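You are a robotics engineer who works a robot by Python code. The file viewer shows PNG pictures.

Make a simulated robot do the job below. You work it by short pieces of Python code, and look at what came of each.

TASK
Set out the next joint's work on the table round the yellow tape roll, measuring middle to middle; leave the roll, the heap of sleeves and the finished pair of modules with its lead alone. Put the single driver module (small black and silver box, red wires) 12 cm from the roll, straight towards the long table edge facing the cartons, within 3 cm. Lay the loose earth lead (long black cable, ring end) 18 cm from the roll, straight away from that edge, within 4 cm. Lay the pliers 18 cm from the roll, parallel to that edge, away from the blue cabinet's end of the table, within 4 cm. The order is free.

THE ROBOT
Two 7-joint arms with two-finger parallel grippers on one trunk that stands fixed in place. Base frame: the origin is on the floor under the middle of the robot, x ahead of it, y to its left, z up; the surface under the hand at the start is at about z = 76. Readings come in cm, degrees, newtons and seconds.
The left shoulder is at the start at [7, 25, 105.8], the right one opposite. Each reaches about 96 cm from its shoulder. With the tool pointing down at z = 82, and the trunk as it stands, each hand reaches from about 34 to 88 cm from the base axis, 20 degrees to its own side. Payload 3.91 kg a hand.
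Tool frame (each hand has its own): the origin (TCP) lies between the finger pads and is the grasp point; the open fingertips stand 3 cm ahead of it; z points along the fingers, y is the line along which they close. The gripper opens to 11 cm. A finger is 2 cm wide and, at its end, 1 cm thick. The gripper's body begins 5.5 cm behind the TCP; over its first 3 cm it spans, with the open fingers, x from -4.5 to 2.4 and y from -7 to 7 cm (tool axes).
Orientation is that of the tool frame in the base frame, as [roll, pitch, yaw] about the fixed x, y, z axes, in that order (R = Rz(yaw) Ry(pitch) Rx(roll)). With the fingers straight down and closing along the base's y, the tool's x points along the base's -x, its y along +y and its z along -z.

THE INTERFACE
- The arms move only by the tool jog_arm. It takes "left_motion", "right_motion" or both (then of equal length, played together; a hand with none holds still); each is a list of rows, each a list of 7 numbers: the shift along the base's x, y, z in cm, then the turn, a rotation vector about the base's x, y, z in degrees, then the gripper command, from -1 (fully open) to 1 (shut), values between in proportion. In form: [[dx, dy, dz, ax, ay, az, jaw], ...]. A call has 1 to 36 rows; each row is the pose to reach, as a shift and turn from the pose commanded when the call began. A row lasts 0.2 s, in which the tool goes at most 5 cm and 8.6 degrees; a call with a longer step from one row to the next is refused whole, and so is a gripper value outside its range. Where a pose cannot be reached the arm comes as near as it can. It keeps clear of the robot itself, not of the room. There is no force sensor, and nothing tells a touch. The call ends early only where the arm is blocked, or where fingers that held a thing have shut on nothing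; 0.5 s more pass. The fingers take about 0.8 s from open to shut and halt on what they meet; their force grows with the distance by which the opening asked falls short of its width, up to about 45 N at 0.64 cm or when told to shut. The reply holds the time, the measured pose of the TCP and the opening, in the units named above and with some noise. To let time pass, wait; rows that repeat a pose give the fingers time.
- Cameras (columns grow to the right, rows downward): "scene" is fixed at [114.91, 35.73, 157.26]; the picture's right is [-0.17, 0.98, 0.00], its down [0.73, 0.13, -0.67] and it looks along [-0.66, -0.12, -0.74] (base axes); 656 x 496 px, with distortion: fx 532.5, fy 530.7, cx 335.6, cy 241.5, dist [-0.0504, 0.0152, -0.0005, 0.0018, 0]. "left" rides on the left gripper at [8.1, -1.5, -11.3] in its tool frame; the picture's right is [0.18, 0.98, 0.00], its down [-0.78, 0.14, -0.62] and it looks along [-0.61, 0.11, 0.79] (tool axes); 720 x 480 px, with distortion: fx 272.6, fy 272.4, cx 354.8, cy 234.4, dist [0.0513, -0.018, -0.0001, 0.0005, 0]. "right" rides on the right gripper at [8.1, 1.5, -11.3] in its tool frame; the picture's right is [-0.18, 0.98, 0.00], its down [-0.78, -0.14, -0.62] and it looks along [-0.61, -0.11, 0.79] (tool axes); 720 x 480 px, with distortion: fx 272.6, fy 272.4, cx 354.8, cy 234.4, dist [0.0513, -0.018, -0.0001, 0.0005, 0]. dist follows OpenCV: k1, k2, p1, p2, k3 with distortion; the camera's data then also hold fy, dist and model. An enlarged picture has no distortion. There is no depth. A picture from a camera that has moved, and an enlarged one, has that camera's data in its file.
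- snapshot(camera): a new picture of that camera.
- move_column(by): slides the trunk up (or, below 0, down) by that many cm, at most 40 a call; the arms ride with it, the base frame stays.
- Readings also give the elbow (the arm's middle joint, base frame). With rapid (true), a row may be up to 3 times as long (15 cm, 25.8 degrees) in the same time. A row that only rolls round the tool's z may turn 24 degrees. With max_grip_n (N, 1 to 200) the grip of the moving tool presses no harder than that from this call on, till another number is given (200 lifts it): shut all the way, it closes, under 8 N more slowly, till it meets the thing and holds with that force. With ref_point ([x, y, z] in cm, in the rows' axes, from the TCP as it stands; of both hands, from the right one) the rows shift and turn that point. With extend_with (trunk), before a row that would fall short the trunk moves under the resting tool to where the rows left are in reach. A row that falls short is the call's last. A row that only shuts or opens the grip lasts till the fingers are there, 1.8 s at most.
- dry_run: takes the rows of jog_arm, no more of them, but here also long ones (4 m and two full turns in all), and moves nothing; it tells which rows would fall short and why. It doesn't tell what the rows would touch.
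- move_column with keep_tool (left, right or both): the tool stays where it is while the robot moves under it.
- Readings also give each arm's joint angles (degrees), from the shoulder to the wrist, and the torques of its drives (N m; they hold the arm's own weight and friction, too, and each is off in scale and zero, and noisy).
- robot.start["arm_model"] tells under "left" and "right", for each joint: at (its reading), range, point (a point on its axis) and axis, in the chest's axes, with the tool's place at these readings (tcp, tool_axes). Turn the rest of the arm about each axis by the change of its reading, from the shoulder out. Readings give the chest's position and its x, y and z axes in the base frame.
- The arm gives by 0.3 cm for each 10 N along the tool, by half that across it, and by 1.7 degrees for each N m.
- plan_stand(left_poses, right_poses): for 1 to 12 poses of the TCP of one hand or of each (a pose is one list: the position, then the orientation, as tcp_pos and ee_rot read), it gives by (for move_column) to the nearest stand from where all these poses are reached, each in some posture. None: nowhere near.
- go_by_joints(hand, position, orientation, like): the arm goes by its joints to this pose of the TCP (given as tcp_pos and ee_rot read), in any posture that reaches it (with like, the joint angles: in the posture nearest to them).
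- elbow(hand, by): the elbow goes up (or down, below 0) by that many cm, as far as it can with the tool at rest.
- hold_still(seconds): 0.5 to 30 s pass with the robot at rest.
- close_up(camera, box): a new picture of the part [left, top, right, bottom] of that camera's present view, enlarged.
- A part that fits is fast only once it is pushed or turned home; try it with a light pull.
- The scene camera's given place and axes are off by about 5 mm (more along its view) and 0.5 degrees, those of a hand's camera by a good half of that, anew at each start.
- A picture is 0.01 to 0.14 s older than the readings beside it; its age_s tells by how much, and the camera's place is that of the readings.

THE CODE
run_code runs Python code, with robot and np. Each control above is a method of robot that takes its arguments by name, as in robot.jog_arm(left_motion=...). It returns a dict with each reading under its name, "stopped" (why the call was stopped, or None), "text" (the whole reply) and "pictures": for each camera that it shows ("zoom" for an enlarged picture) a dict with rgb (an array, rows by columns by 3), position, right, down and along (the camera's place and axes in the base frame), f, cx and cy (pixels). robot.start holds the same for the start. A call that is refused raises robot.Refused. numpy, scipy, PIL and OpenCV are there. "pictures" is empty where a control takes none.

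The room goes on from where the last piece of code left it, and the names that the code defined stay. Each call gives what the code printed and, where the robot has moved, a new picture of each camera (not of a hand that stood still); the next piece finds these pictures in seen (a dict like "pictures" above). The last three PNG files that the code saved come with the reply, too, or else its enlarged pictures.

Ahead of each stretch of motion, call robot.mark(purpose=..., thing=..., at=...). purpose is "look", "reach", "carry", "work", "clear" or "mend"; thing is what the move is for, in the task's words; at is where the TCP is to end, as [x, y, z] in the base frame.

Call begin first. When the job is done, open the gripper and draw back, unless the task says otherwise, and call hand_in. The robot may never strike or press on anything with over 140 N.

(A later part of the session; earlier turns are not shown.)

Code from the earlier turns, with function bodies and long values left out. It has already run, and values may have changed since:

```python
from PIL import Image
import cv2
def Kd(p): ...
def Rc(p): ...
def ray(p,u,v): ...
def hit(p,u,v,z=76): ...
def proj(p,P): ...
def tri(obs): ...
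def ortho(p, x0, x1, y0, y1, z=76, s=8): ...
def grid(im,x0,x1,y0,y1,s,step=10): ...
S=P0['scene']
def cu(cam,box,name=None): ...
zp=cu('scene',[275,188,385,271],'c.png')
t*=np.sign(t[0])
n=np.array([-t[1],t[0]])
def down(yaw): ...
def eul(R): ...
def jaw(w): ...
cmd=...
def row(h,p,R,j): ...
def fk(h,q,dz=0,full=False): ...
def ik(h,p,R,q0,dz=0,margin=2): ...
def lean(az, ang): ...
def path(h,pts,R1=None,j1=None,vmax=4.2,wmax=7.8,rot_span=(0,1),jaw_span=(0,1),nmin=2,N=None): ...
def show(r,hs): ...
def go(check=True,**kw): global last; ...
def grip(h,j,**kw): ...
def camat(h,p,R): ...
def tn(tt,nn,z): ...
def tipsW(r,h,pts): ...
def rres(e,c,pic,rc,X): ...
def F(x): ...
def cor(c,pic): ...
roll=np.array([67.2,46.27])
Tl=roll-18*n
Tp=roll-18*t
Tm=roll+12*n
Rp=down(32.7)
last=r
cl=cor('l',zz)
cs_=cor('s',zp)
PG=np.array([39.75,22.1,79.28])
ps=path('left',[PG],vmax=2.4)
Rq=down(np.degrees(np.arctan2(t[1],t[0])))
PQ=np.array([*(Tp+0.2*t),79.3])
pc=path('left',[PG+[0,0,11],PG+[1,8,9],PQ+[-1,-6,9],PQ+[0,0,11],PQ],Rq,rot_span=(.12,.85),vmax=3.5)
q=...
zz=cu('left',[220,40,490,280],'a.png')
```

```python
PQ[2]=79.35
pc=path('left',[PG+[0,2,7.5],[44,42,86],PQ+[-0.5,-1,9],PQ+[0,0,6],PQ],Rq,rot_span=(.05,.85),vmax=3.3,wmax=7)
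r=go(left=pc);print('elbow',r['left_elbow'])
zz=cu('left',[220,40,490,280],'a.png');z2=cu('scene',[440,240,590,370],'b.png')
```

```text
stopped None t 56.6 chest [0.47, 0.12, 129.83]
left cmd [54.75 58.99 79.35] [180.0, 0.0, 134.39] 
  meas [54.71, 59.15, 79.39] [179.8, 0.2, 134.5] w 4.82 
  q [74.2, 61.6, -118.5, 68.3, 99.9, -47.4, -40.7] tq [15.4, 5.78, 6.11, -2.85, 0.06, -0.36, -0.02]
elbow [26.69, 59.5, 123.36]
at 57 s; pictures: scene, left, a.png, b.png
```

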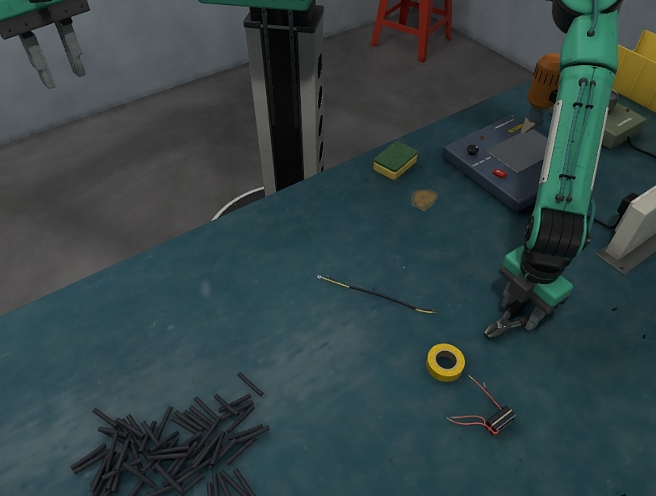

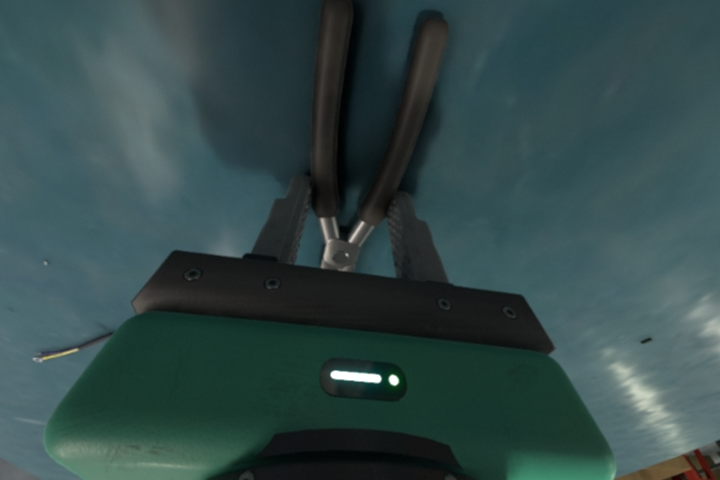

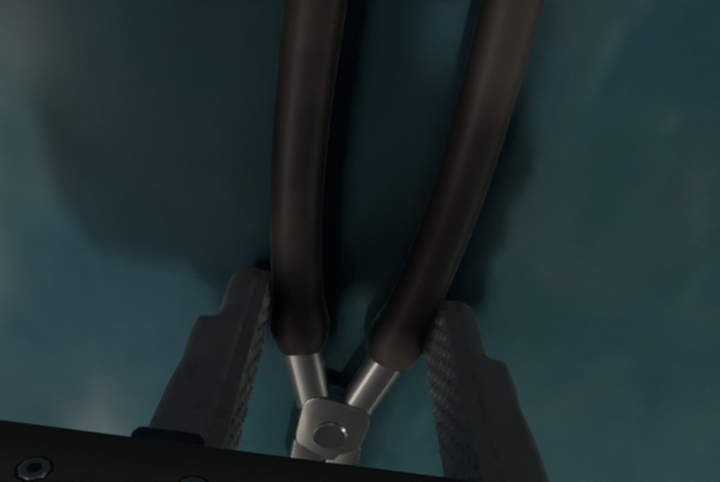

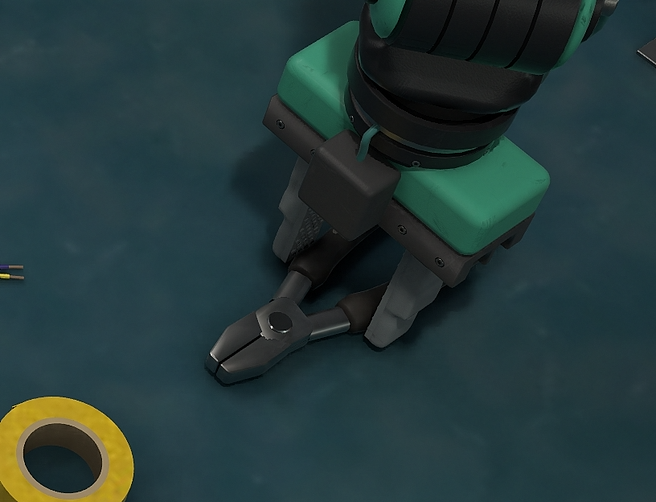

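```python
robot.mark(purpose='clear',thing='pliers',at=[53,57,102])
c=cmd['left']
ps=[(c['p'],c['R'],jaw(8))]+path('left',[PQ+[0,0,12],[53,57,102]],None,jaw(8),jaw_span=(-1,0))
r=go(left=ps)
zf=cu('scene',[300,250,580,460],'b.png');cf=cor('s',zf)
im=grid(ortho(cf,42,84,16,72,z=76.8,s=18),42,84,16,72,18,step=5)
for P,rad in [(roll,0.3),(Tm,3),(Tl,4),(Tp,4)]: cv2.circle(im,(int((72-P[1])*18),int((84-P[0])*18)),int(rad*18),(0,255,0),1)
Image.fromarray(im).save('a.png')
Sn=robot.snapshot(camera='scene')['pictures']['scene']
Image.fromarray(np.clip(np.abs(Sn['rgb'].astype(int)-S['rgb'])*4,0,255).astype('u1')).save('c.png')
```

```text
stopped None t 59.7 chest [0.44, 0.2, 130.05]
left cmd [ 53.  57. 102.] [180.0, 0.0, 134.39] 
  meas [53.02, 56.97, 102.03] [179.9, 0.2, 134.5] w 8.01 
  q [98.7, 77.8, -113.1, 92.6, 91.1, -74.9, -31.2] tq [14.04, -1.78, 10.32, -0.88, 0.02, -0.22, 0.02]
at 60 s; pictures: scene, left, b.png, a.png, c.png
```

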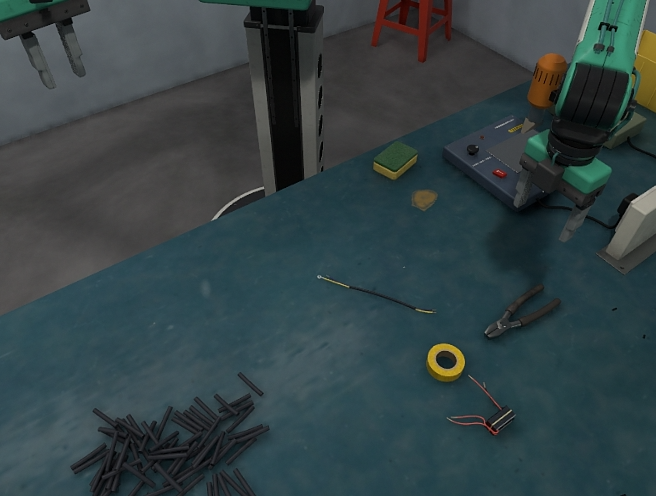

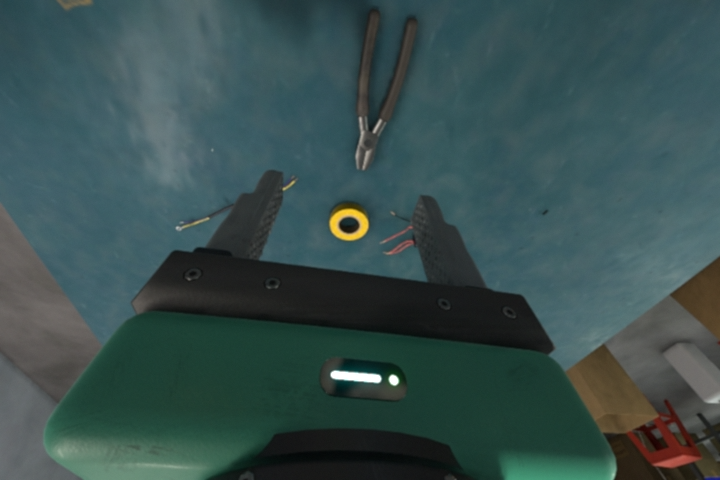

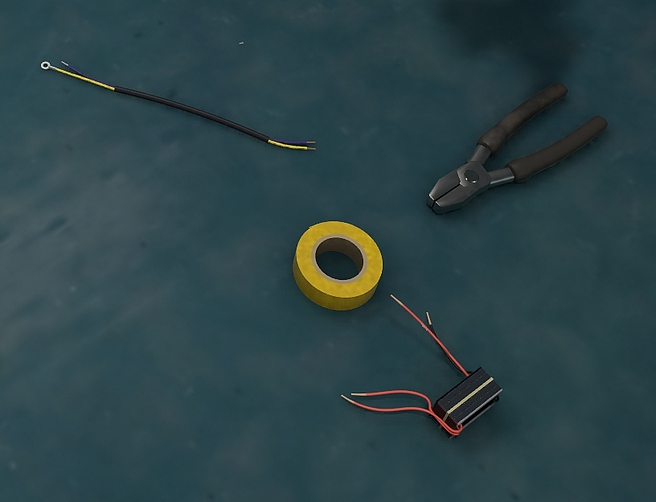

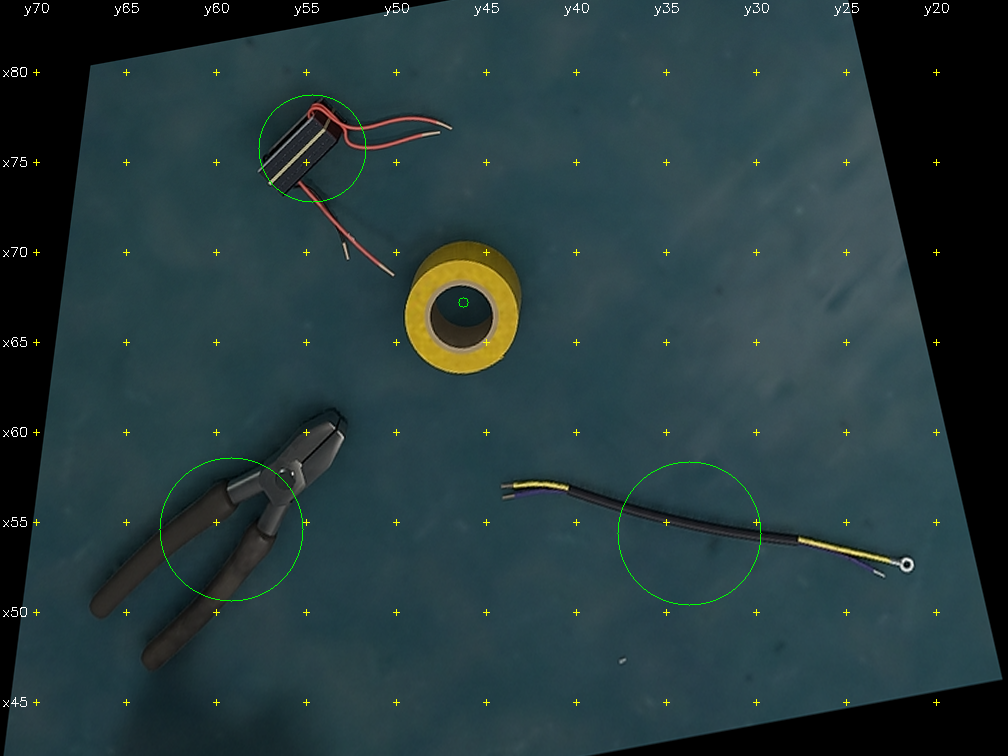

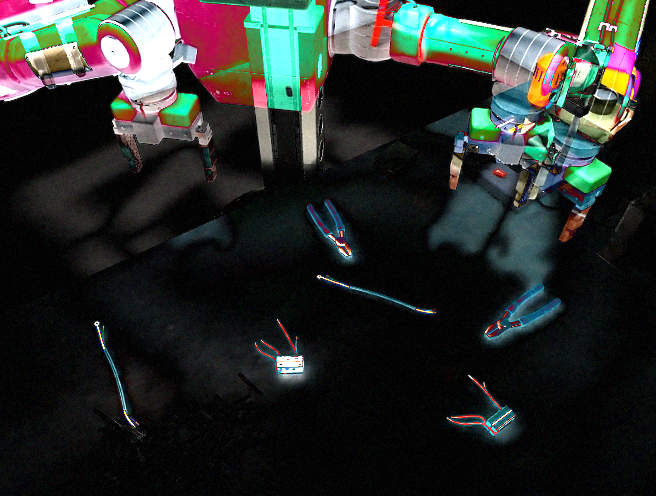

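```python
ro=hit(cf,339.5,258.5,77.85)[:2]
mo=np.mean([hit(cf,u,v,78.45)[:2] for u,v in [(437,402),(481,367),(502,390),(458,426)]],0)
le=(hit(cf,41,64,76.2)[:2]+hit(cf,315,145,76.3)[:2])/2
pl=(hit(cf,433,199,77.1)[:2]+(hit(cf,565,86,76.7)[:2]+hit(cf,606,120,76.7)[:2])/2)/2
for nm,p,w in [('module',mo,(12,0)),('lead',le,(-18,0)),('pliers',pl,(0,-18))]:
    d=np.array([(p-ro)@n,(p-ro)@t]);print(nm,'to cartons / to cabinet',d,'error',np.linalg.norm(d-w).round(2))
```

```text
module to cartons / to cabinet [12.68  0.08] error 0.69
lead to cartons / to cabinet [-18.7    0.73] error 1.01
pliers to cartons / to cabinet [  0.06 -18.25] error 0.25
at 60 s; pictures: none, as the robot has not moved
```

Request:
hand_in()

```text
Handed in.
```

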